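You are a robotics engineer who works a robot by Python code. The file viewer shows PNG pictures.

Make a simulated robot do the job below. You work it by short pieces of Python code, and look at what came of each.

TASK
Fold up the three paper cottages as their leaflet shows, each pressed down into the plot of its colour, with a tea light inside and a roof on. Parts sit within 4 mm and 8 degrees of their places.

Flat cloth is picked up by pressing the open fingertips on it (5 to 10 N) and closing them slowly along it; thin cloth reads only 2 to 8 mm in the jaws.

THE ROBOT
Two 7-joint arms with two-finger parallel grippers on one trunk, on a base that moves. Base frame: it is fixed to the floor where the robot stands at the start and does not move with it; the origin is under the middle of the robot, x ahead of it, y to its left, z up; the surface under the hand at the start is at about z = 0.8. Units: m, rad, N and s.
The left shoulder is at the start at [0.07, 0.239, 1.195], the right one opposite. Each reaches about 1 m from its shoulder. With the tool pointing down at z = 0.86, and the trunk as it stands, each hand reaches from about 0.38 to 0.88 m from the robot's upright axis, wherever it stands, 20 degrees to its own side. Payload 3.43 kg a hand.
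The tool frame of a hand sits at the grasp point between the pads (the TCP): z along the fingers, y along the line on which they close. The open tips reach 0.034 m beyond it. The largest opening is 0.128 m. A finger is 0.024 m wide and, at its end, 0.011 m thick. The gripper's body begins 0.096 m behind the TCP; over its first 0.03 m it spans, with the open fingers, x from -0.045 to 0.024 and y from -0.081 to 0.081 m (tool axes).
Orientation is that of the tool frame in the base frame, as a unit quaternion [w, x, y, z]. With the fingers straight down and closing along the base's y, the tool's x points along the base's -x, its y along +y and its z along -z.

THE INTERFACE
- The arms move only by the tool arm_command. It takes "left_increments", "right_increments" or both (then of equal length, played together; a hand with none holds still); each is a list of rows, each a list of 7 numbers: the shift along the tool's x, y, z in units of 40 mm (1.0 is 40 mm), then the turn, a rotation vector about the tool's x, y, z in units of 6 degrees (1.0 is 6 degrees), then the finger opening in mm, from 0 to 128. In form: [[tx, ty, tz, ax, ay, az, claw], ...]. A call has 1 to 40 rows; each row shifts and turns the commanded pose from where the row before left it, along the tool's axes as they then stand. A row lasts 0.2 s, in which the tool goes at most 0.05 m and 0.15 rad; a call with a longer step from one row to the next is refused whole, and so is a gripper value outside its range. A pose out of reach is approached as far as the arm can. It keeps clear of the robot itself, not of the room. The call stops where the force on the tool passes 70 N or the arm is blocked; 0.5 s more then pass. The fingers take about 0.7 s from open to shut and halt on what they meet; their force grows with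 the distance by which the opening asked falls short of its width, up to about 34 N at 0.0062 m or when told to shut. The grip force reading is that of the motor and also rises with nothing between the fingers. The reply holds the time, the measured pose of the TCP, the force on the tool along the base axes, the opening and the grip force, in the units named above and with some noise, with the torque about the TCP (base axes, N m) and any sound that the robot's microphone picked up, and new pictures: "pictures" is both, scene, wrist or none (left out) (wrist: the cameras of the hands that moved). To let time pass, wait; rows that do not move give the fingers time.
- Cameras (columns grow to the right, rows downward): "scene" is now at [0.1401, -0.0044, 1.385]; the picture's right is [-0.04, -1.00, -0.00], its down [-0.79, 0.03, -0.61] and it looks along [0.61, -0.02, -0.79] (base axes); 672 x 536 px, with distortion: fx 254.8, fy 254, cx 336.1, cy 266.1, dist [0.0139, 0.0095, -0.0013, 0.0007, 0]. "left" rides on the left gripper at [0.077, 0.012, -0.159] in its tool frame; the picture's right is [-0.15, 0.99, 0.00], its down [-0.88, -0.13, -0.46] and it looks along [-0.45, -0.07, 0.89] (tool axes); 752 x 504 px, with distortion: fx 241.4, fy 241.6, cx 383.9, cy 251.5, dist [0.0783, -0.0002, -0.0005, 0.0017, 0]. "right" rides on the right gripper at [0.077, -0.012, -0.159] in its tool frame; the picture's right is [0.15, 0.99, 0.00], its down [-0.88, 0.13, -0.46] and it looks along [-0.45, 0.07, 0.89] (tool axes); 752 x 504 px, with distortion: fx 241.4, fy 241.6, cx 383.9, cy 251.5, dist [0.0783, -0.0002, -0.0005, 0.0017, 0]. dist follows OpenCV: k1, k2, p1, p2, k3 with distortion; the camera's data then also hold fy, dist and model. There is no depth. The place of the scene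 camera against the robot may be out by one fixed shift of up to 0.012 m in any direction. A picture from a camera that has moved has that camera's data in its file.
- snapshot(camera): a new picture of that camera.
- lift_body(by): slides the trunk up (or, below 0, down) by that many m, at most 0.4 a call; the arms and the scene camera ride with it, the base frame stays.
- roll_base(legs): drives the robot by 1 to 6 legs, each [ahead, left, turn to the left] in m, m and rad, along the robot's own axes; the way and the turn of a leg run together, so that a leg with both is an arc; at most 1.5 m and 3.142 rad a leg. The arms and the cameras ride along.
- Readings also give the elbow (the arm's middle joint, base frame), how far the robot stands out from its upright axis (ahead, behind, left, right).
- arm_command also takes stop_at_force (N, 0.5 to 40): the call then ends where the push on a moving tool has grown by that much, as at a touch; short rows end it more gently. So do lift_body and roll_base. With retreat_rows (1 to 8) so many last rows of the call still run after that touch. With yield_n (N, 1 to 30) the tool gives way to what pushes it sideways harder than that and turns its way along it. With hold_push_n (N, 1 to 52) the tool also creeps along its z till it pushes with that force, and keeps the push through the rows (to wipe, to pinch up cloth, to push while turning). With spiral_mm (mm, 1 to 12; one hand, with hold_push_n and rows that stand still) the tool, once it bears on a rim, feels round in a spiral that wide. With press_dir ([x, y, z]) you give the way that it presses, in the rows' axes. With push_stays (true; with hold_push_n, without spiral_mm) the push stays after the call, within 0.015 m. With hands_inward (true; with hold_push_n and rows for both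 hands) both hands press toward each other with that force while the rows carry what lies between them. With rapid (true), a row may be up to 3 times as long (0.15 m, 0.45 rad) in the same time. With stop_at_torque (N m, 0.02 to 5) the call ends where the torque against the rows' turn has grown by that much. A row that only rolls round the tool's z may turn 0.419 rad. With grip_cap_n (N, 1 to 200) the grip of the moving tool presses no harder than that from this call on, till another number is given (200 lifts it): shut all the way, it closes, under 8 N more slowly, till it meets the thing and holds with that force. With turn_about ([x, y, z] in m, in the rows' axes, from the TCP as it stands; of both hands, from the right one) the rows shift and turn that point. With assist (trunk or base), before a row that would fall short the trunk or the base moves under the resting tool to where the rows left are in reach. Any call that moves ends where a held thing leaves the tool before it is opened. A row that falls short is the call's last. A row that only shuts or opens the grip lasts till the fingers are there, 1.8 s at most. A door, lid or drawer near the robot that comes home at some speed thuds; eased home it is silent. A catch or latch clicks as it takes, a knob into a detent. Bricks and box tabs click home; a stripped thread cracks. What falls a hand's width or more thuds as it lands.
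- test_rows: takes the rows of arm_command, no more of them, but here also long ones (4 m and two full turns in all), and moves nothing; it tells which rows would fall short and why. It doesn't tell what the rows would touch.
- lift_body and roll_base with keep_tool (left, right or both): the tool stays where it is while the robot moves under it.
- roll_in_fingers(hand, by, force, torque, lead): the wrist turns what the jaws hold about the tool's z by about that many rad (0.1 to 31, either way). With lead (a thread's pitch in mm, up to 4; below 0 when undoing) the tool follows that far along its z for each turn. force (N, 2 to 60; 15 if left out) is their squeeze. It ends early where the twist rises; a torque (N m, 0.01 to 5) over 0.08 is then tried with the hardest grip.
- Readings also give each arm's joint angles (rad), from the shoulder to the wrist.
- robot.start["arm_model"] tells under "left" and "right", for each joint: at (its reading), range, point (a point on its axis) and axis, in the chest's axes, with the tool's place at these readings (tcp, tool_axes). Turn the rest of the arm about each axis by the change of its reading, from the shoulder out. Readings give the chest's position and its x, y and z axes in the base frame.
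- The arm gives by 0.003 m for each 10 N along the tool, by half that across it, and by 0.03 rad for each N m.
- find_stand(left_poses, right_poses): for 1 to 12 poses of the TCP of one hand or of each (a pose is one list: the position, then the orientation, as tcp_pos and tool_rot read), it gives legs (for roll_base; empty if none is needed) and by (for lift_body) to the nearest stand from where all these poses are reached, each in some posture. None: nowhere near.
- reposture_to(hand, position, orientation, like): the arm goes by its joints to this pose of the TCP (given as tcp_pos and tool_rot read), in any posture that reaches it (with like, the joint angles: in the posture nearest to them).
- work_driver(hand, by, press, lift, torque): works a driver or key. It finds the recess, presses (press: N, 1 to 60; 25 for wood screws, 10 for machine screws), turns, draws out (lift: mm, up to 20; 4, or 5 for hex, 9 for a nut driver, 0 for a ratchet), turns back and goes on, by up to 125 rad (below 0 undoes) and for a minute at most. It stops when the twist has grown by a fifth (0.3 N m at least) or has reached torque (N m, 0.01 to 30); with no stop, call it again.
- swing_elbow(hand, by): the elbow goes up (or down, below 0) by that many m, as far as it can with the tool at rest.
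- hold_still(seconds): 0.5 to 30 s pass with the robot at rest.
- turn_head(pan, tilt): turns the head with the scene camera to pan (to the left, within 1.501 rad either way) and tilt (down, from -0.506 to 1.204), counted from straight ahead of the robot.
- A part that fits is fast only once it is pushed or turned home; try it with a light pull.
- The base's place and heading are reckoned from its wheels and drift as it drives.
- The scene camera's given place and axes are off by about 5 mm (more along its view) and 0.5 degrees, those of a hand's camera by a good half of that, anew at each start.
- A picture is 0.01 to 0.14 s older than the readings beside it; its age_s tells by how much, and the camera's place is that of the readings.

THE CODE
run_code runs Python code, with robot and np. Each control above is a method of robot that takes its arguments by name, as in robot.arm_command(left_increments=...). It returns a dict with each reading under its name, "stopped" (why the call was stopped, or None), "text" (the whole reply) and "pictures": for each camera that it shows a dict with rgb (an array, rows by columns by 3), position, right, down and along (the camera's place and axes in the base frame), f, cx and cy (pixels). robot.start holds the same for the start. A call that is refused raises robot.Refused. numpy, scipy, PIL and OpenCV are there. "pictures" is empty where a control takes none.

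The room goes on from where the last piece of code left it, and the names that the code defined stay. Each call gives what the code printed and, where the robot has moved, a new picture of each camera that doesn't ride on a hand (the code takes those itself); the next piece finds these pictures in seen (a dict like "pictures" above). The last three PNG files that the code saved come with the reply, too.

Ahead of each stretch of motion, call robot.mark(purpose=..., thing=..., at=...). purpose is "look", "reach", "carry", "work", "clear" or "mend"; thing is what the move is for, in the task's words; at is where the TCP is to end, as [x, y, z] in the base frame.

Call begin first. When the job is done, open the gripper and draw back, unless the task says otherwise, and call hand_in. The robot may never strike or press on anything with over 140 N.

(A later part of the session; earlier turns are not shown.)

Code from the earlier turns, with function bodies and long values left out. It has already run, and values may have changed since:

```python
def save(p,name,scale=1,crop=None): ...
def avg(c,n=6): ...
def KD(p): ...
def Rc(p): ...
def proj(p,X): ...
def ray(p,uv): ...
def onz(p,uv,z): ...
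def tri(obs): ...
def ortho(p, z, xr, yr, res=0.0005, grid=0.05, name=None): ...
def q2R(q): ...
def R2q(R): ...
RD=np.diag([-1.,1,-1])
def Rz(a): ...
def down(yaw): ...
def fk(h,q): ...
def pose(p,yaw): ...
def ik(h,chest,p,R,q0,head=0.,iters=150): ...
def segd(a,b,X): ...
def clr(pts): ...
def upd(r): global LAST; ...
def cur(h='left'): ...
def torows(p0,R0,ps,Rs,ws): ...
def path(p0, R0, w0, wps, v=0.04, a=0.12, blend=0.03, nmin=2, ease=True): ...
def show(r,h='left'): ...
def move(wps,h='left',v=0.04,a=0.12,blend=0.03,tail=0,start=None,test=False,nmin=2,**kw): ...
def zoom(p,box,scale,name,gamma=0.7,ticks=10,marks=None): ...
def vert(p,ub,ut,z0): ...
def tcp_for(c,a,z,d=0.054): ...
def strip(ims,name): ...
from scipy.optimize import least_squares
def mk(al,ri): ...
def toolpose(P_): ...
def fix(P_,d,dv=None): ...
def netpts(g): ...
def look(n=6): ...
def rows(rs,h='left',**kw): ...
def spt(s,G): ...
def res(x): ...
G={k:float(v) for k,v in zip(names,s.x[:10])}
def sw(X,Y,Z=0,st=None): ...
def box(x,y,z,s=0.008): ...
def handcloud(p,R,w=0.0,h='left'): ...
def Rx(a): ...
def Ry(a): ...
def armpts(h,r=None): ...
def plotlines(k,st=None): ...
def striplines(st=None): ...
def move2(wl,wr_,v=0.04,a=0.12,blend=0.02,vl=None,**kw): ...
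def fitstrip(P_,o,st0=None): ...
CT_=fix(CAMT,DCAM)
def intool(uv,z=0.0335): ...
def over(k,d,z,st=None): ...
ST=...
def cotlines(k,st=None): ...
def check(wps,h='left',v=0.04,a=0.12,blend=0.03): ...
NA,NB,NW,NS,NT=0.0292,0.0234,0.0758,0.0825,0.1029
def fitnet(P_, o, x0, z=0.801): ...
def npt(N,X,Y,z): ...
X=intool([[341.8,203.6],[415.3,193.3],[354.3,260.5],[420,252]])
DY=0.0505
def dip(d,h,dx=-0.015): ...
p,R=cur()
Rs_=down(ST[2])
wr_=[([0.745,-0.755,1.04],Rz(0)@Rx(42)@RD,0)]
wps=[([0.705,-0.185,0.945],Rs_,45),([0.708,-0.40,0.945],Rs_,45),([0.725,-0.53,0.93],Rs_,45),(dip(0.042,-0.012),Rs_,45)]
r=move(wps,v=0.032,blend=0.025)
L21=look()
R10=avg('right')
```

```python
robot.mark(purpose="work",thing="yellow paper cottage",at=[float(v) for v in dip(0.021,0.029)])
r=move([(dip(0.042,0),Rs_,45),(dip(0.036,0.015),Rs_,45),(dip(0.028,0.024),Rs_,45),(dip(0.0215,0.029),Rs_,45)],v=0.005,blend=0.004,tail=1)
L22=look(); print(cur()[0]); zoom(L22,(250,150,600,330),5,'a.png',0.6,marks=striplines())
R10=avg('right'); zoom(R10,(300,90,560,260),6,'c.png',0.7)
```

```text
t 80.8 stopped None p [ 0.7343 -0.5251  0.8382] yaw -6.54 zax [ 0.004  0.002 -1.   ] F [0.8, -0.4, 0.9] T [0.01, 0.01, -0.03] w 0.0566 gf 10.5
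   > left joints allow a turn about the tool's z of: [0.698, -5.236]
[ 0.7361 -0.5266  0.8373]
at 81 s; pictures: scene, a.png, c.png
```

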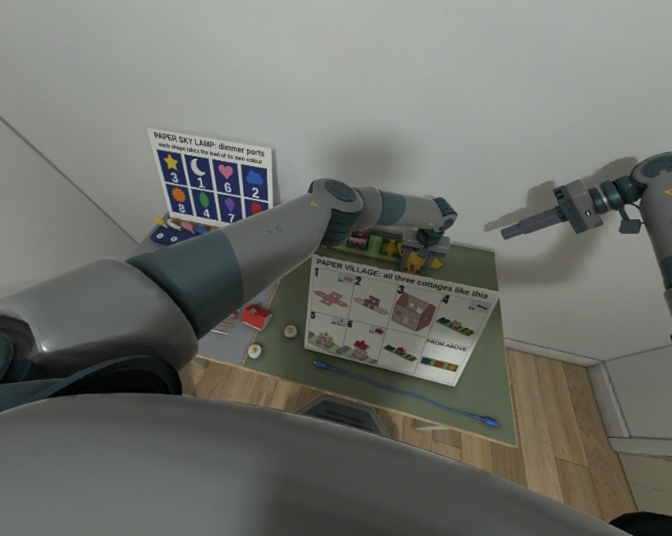

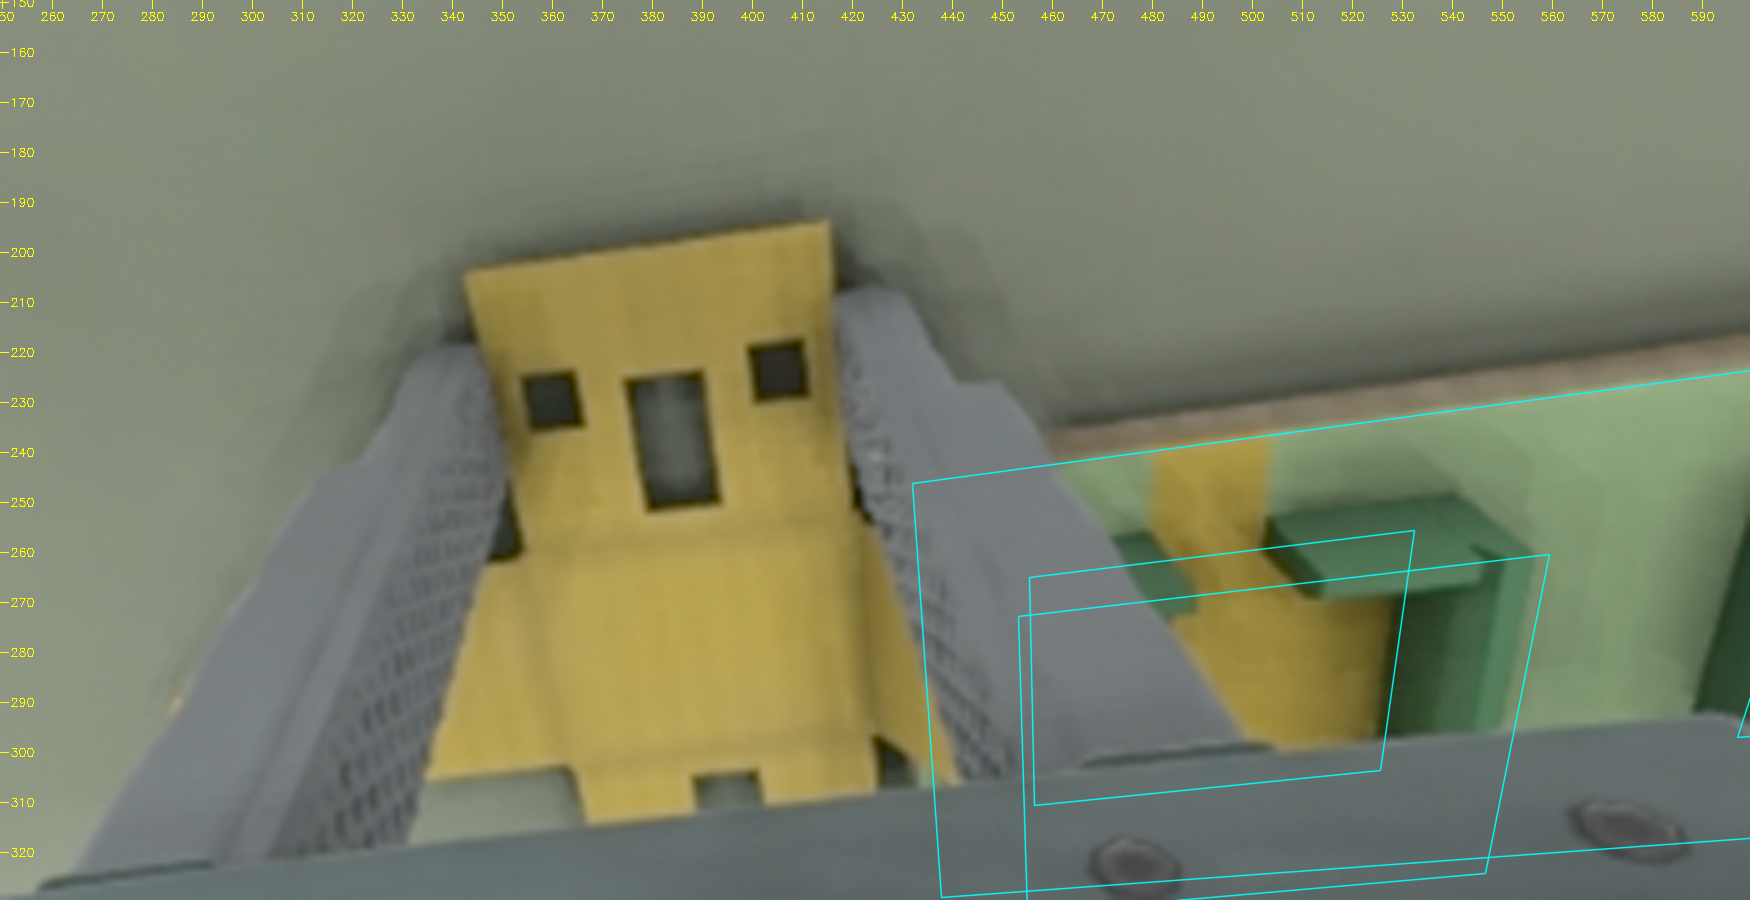

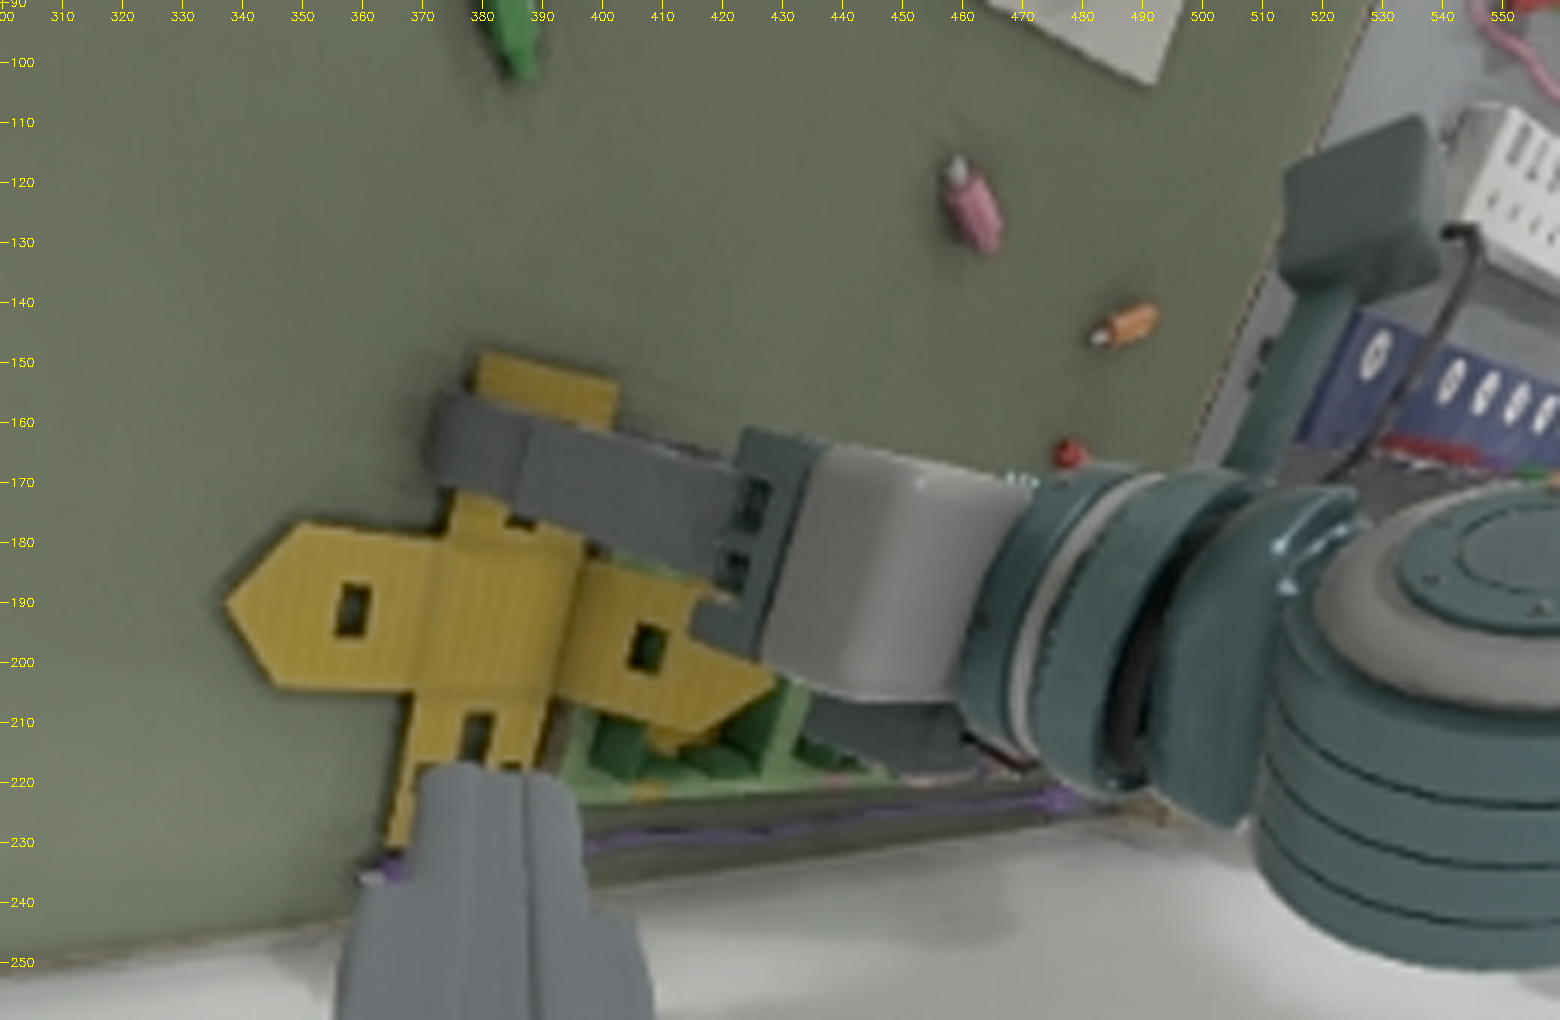

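```python
p,R=cur(); tg=over(-1,DY,0.875)
robot.mark(purpose="carry",thing="yellow paper cottage",at=[float(tg[0]),float(tg[1]),0.8668])
ey=Rz(ST[2])@[0,1,0]
r=move([(p+[0,-0.002,0.044],Rs_,45),(tg-0.025*ey+[0,0,0.003],Rs_,45)],v=0.015,blend=0.008,tail=1)
L23=look(); print(cur()[0]); zoom(L23,(250,150,680,330),4,'a.png',0.6,marks=striplines())
R11=avg('right'); zoom(R11,(330,120,520,250),8,'c.png',0.7)
```

```text
t 83.9 stopped None p [ 0.7577 -0.4648  0.8785] yaw -6.19 zax [-0.002 -0.004 -1.   ] F [-0.2, -0.4, 0.3] T [-0.02, 0.0, 0.02] w 0.0566 gf 10.3
   > left joints allow a turn about the tool's z of: [0.698, -5.061]
[ 0.7582 -0.4657  0.8773]
at 84 s; pictures: scene, a.png, c.png
```

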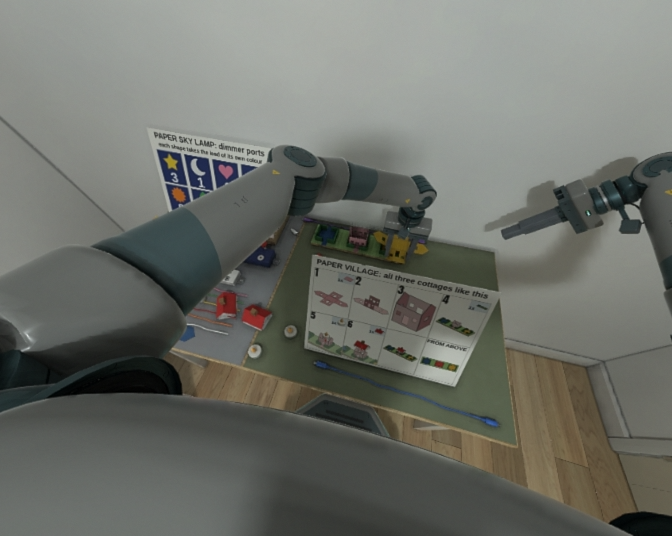

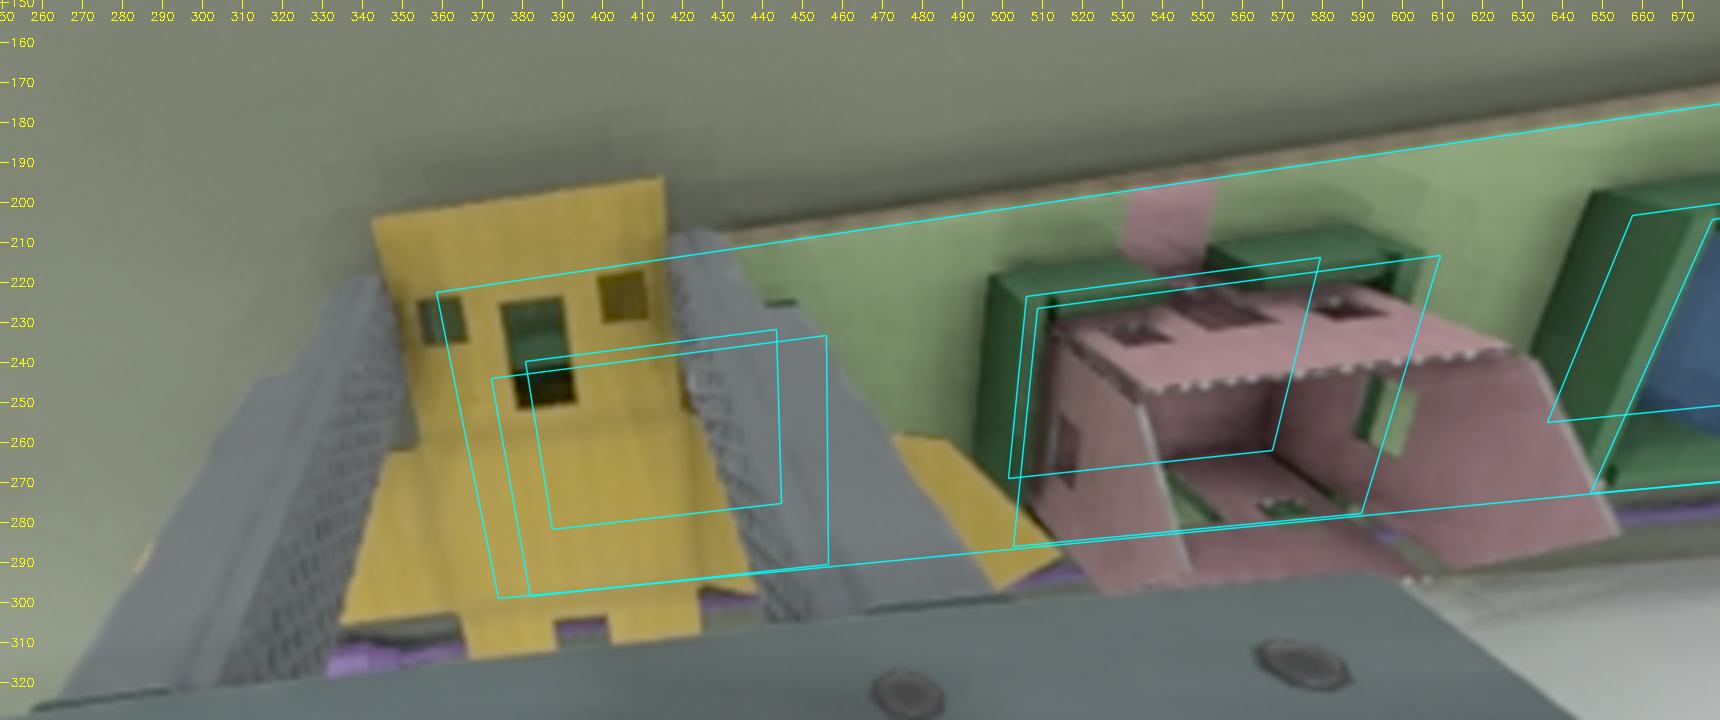

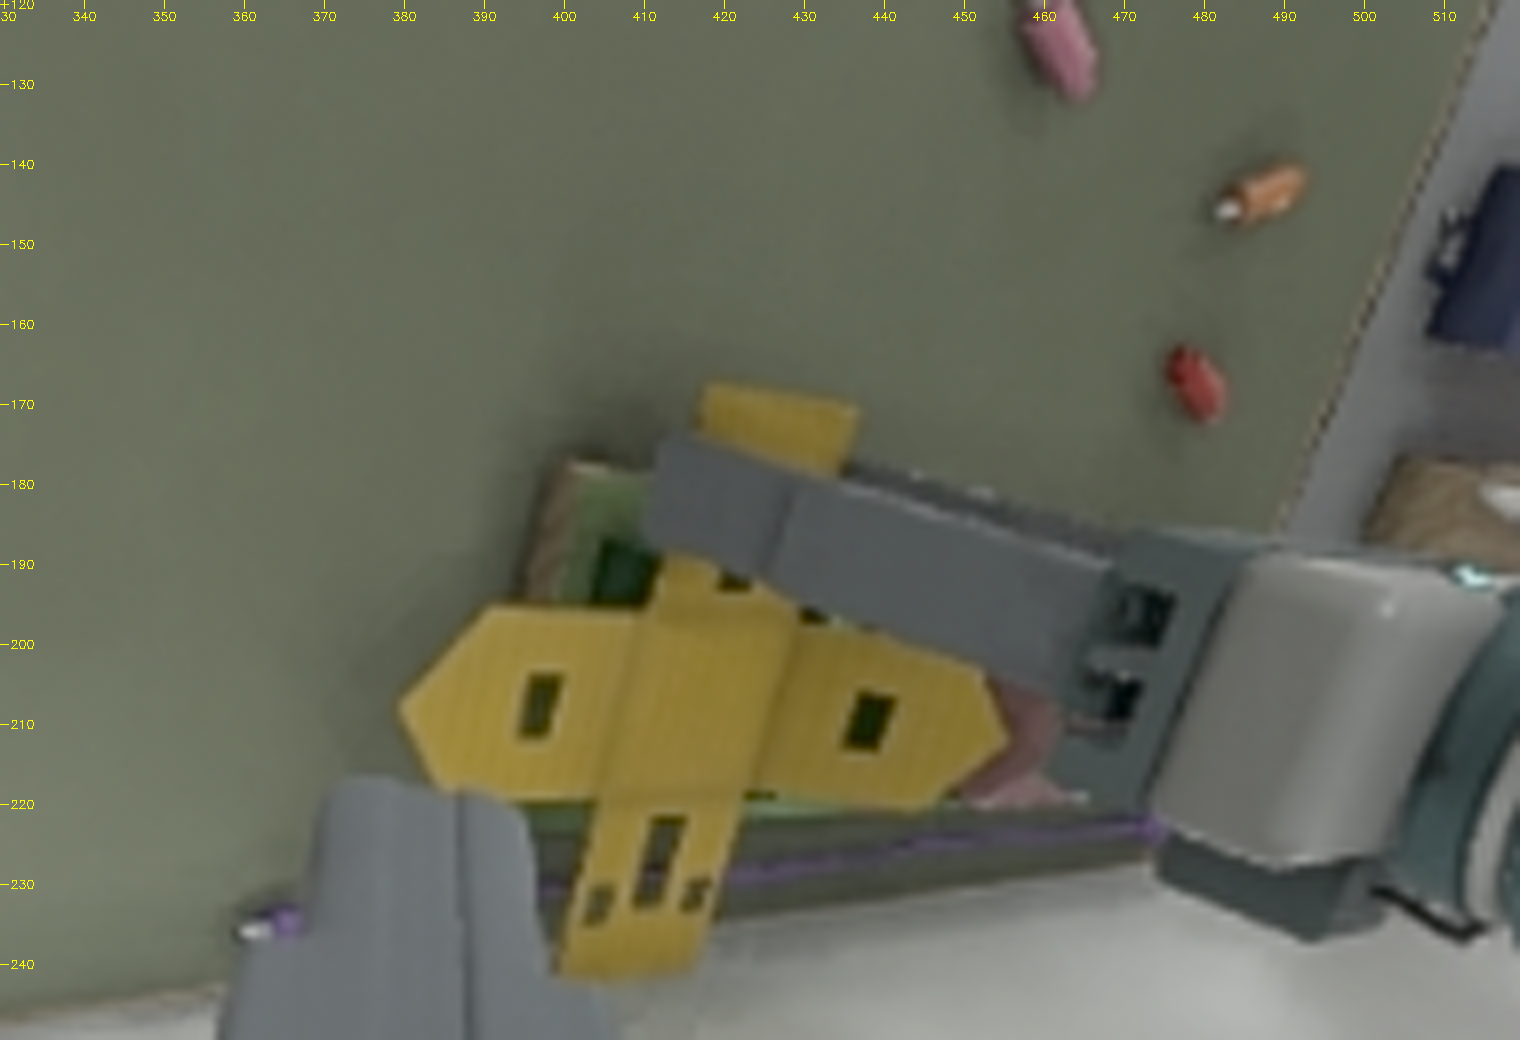

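```python
def gab(theta,s,X,sign=1,DY_=None):
    t=np.radians(theta); return np.array([-(DY_ or DY)-X,sign*(NA+s*np.cos(t)),0.0335-s*np.sin(t)])
for th in (0,20,25,30,35,40): print(th,proj(CT_,np.array([gab(th,NT-NA,0),gab(th,NS-NA,-NB)])).ravel(),'reach',round(NA+(NT-NA)*np.cos(np.radians(th)),4))
zoom(L23,(440,180,680,305),7,'a.png',0.6)
```

```text
0 [505.8586 263.8127 482.8441 243.2713] reach 0.1029
20 [514.6286 280.5841 487.1743 253.7569] reach 0.0985
25 [515.0622 285.327  486.9224 256.6574] reach 0.096
30 [514.6471 290.2187 486.0682 259.6234] reach 0.093
35 [513.3202 295.2083 484.5872 262.6248] reach 0.0896
40 [511.0297 300.2353 482.4634 265.6283] reach 0.0857
at 84 s; pictures: a.png
```

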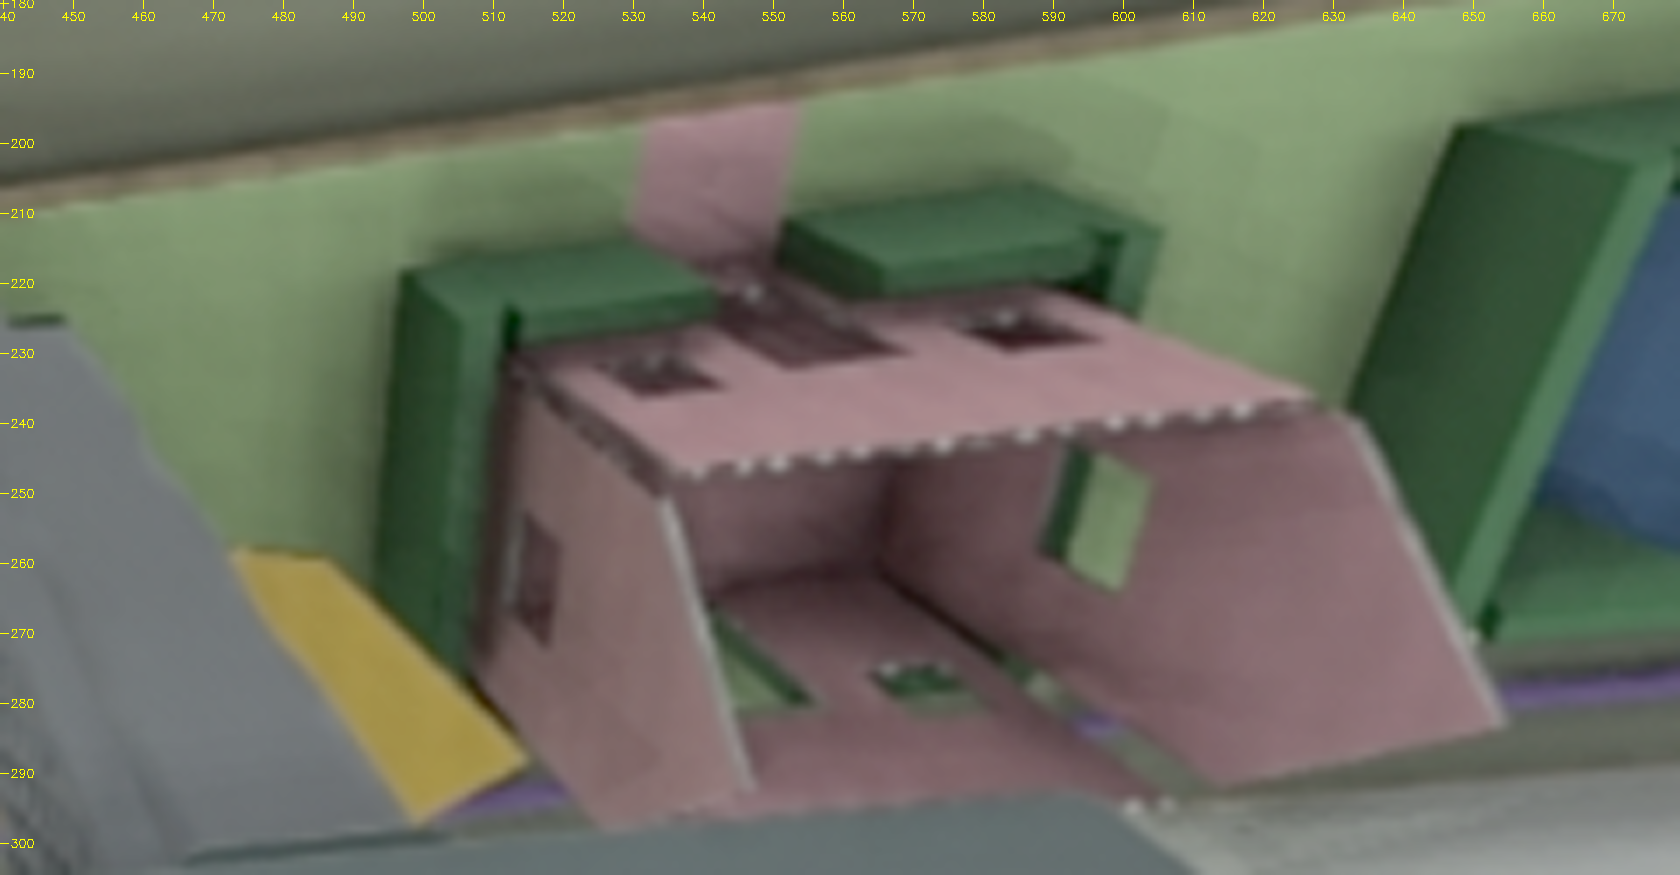

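```python
def fitstrip(P_,o,st0=None,sz=0.003):
    def res(x):
        X=np.array([sw(*spt(s,G),st=x[:3]) for s in o])+[0,0,x[3]]
        return np.r_[((proj(P_,X)-np.array(list(o.values())))/0.6).ravel(),x[3]/sz]
    s=least_squares(res,np.r_[ST if st0 is None else st0,0],x_scale=[1e-3,1e-3,1,1e-3],loss='soft_l1'); print('strip',s.x,'cost',round(s.cost,1),len(s.fun)); return s.x
f=fitstrip(L23,{'-SX,g,0':(554,193.7),'-SX,-g,0':(532.3,197),'-ox,-oy,0':(497,218),'-ox,-oy,H':(505.5,225.7),'-ox,g,0':(550.5,210.7),'-ox,oy,0':(586,205.3),'-ox,oy,H':(605.8,212.7),'-ox,P-oy,0':(647.3,197.7),'-ox,P-oy,H':(673,203.5),'-ox,-P+oy,0':(448.3,224.3)})
f2=fitstrip(L21,{'-SX,-P+g,0':(508.3,213.7),'-SX,-P-g,0':(487,216.5),'-ox,-P+g,0':(506.3,229.5),'-ox,-P-g,0':(486,231.7),'-ox,-P+oy,0':(539.3,224.7),'-ox,-P+oy,H':(551.7,233),'ox,-P+oy,H':(540.3,291.5),'ix,-P+g,0':(501.3,278.5),'ix,-P+iy,0':(523.5,275.7),'-ox,-oy,0':(592.3,218),'ox,-oy,0':(576.7,275.3),'ox,-oy,H':(592.3,286.5),'-SX,g,0':(662,191.7),'-SX,-g,0':(635.5,195.5),'-SX,-SY,0':(443.3,222.5)})
```

```text
strip [ 0.8238 -0.3291 -6.3978 -0.001 ] cost 3.6 21
strip [ 0.8239 -0.3277 -6.2323  0.001 ] cost 4.5 31
at 84 s; pictures: none, as the robot has not moved
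```

```python
ST=np.array([0.8239,-0.3284,-6.3]); Rs_=down(ST[2])
robot.mark(purpose="work",thing="yellow paper cottage",at=[float(v) for v in dip(0.005,0.0175)])
r=move([(dip(0.034,-0.010),Rs_,45),(dip(0.034,0.010),Rs_,45)],v=0.015,blend=0.008)
look(3)
r=move([(dip(0.027,0.0172),Rs_,45),(dip(0.005,0.0172),Rs_,45)],v=0.004,blend=0.003,tail=3)
L24=look(); print(cur()[0],dip(0.005,0.0172)); zoom(L24,(250,150,680,330),4,'a.png',0.6,marks=striplines())
R11=avg('right'); zoom(R11,(330,120,520,250),8,'c.png',0.7)
```

```text
t 86.0 stopped None p [ 0.7332 -0.5392  0.8566] yaw -6.54 zax [-0.004  0.002 -1.   ] F [-1.3, -0.8, -0.3] T [0.02, 0.01, 0.02] w 0.0566 gf 10.3
   > left joints allow a turn about the tool's z of: [0.698, -5.236]
t 88.7 stopped None p [ 0.7383 -0.512   0.8503] yaw -6.65 zax [-0.002  0.002 -1.   ] F [0.1, 0.0, 1.2] T [0.01, 0.01, -0.04] w 0.0566 gf 10.8
   > left joints allow a turn about the tool's z of: [0.698, -5.061]
[ 0.739  -0.5117  0.85  ] [ 0.7377 -0.5119  0.8492]
at 89 s; pictures: scene, a.png, c.png
```

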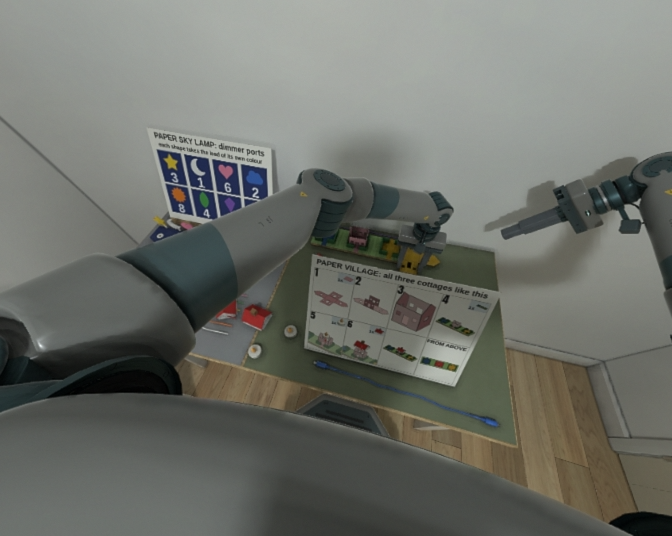

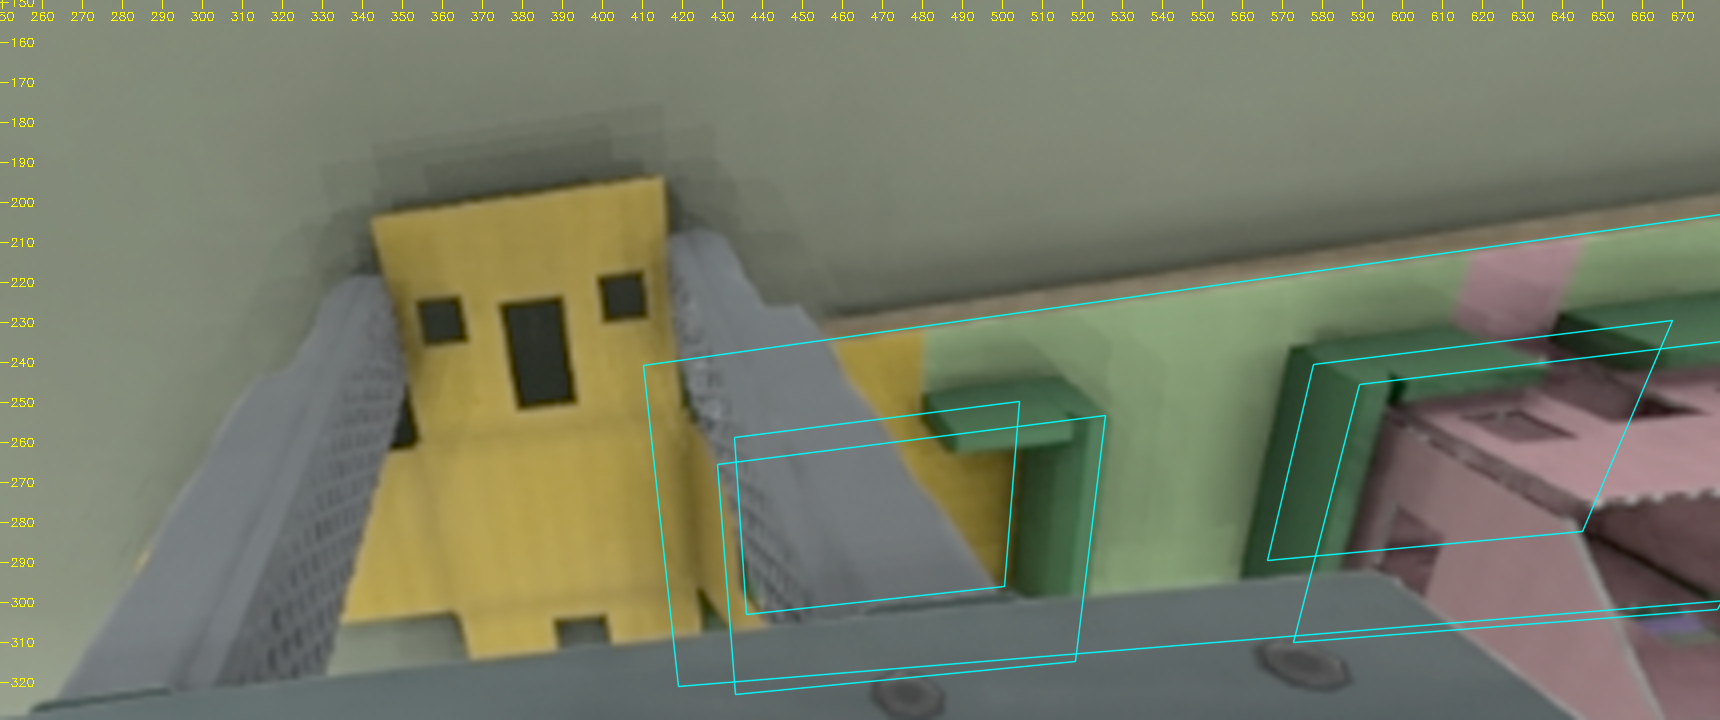

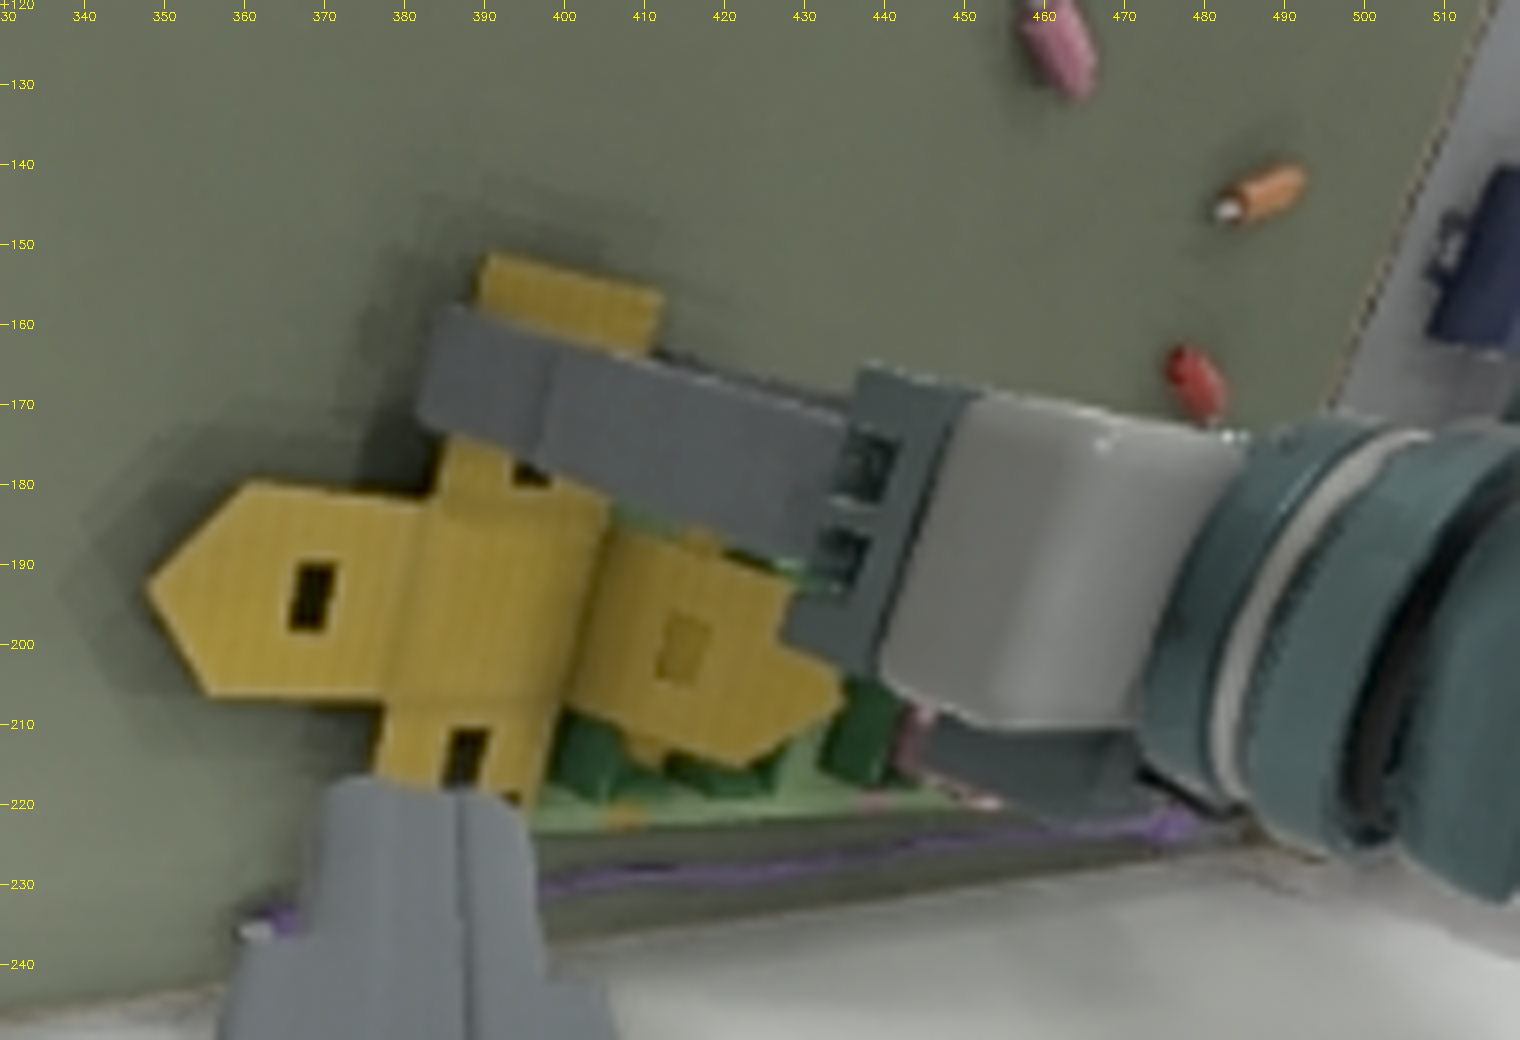

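```python
CT_['rgb']=L24['rgb']
zoom(CT_,(410,280,450,315),24,'a.png',0.6,ticks=5,marks=[[gab(th,0,NB),gab(th,0.02,NB)] for th in (50,60,70,80)])
CT_['rgb']=L22['rgb']
zoom(CT_,(410,280,450,315),24,'b.png',0.6,ticks=5,marks=[[gab(th,0,NB),gab(th,0.02,NB)] for th in (30,40,50,60)])
```

```text
at 89 s; pictures: a.png, b.png
```

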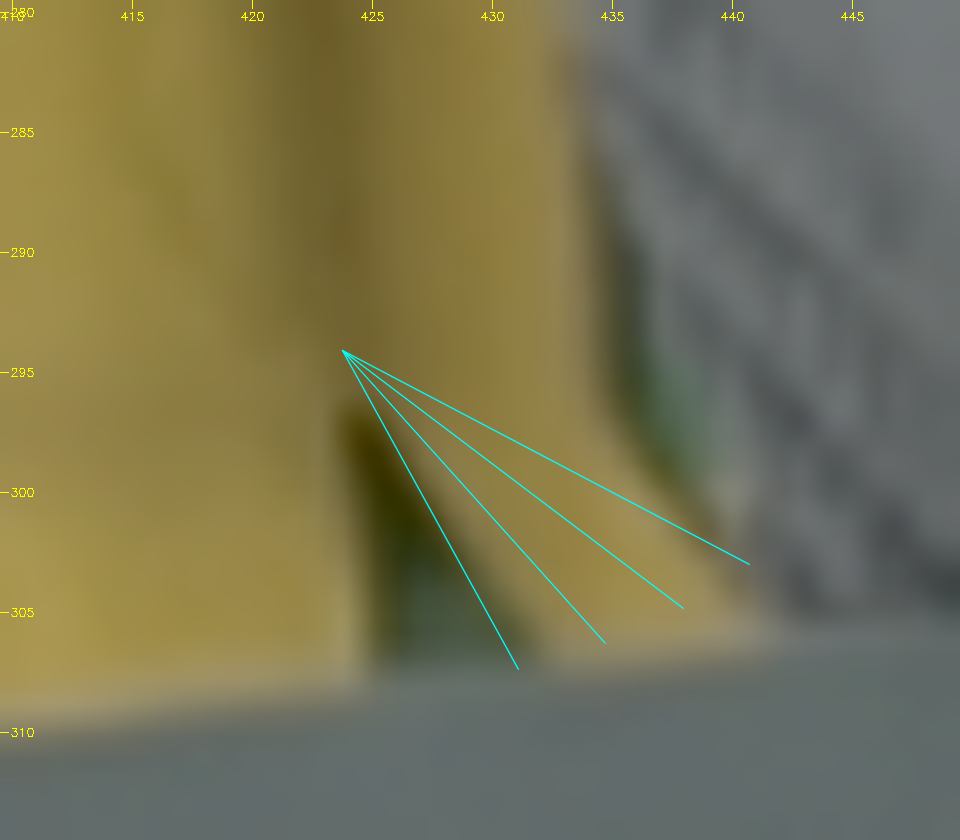

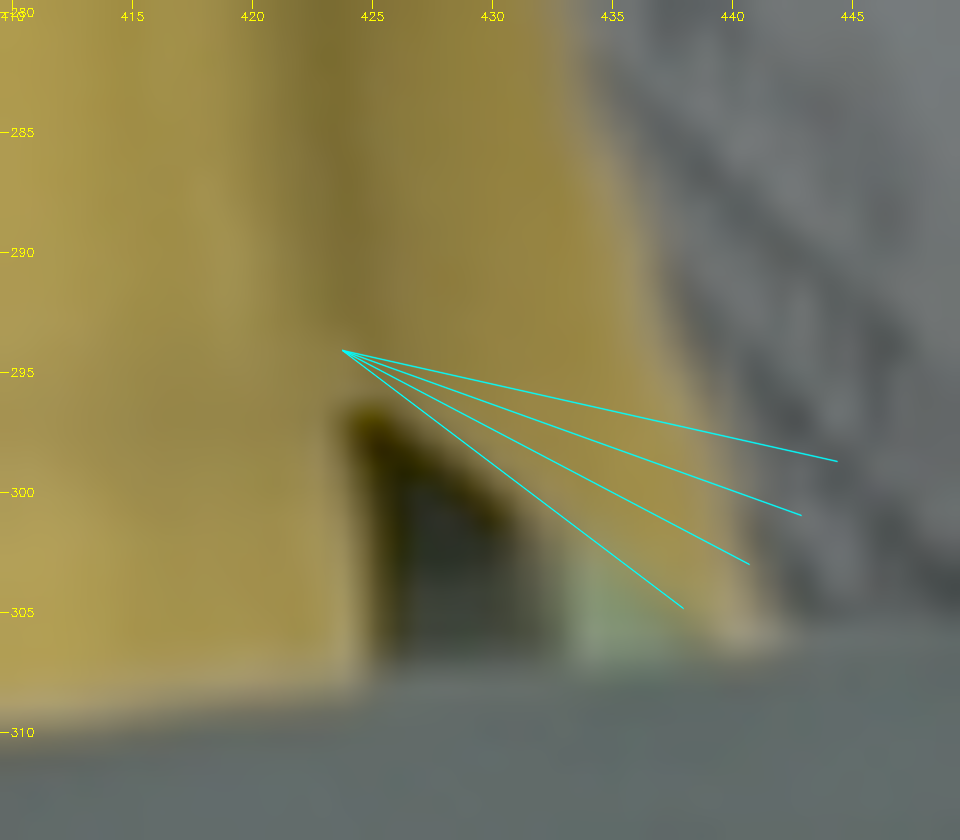

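```python
r=rows([[0,0.0012/0.04,0,0,0,0,45],[0,0.001/0.04,0,0,0,0,45],[0,0,0,0,0,0,45],[0,0,0,0,0,0,45]])
look(3); p,R=cur(); tg=over(-1,DY,0.875); ey=Rz(ST[2])@[0,1,0]
robot.mark(purpose="carry",thing="yellow paper cottage",at=[float(tg[0]),float(tg[1]),0.8668])
r=move([(p-0.008*ey+[0,0,0.004],Rs_,45),(p-0.010*ey+[0,0,0.029],Rs_,45),(tg-0.015*ey+[0,0,0.002],Rs_,45)],v=0.013,blend=0.005,tail=1)
L25=look(); print(cur()[0]); zoom(L25,(250,150,680,330),4,'a.png',0.6,marks=striplines())
CT_['rgb']=L25['rgb']
zoom(CT_,(400,230,540,315),10,'b.png',0.6,ticks=10,marks=[[gab(th,0,-NB),gab(th,NS-NA,-NB),gab(th,NT-NA,0)] for th in (30,40,50,60)]+[[gab(th,0,NB),gab(th,0.02,NB)] for th in (30,40,50,60)])
R11=avg('right'); zoom(R11,(330,120,520,250),8,'c.png',0.7)
```

```text
t 89.6 stopped None p [ 0.738  -0.5116  0.8492] yaw -6.65 zax [-0.002  0.002 -1.   ] F [0.1, -0.7, 0.1] T [-0.02, 0.0, -0.04] w 0.0566 gf 10.4
   > left joints allow a turn about the tool's z of: [0.698, -5.061]
t 92.2 stopped None p [ 0.7579 -0.4555  0.8778] yaw -6.19 zax [ 0.006 -0.004 -1.   ] F [0.2, -0.2, 0.6] T [-0.03, 0.01, 0.0] w 0.0566 gf 10.2
   > left joints allow a turn about the tool's z of: [0.698, -5.061]
[ 0.7584 -0.4552  0.8765]
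at 92 s; pictures: scene, a.png, b.png, c.png
```

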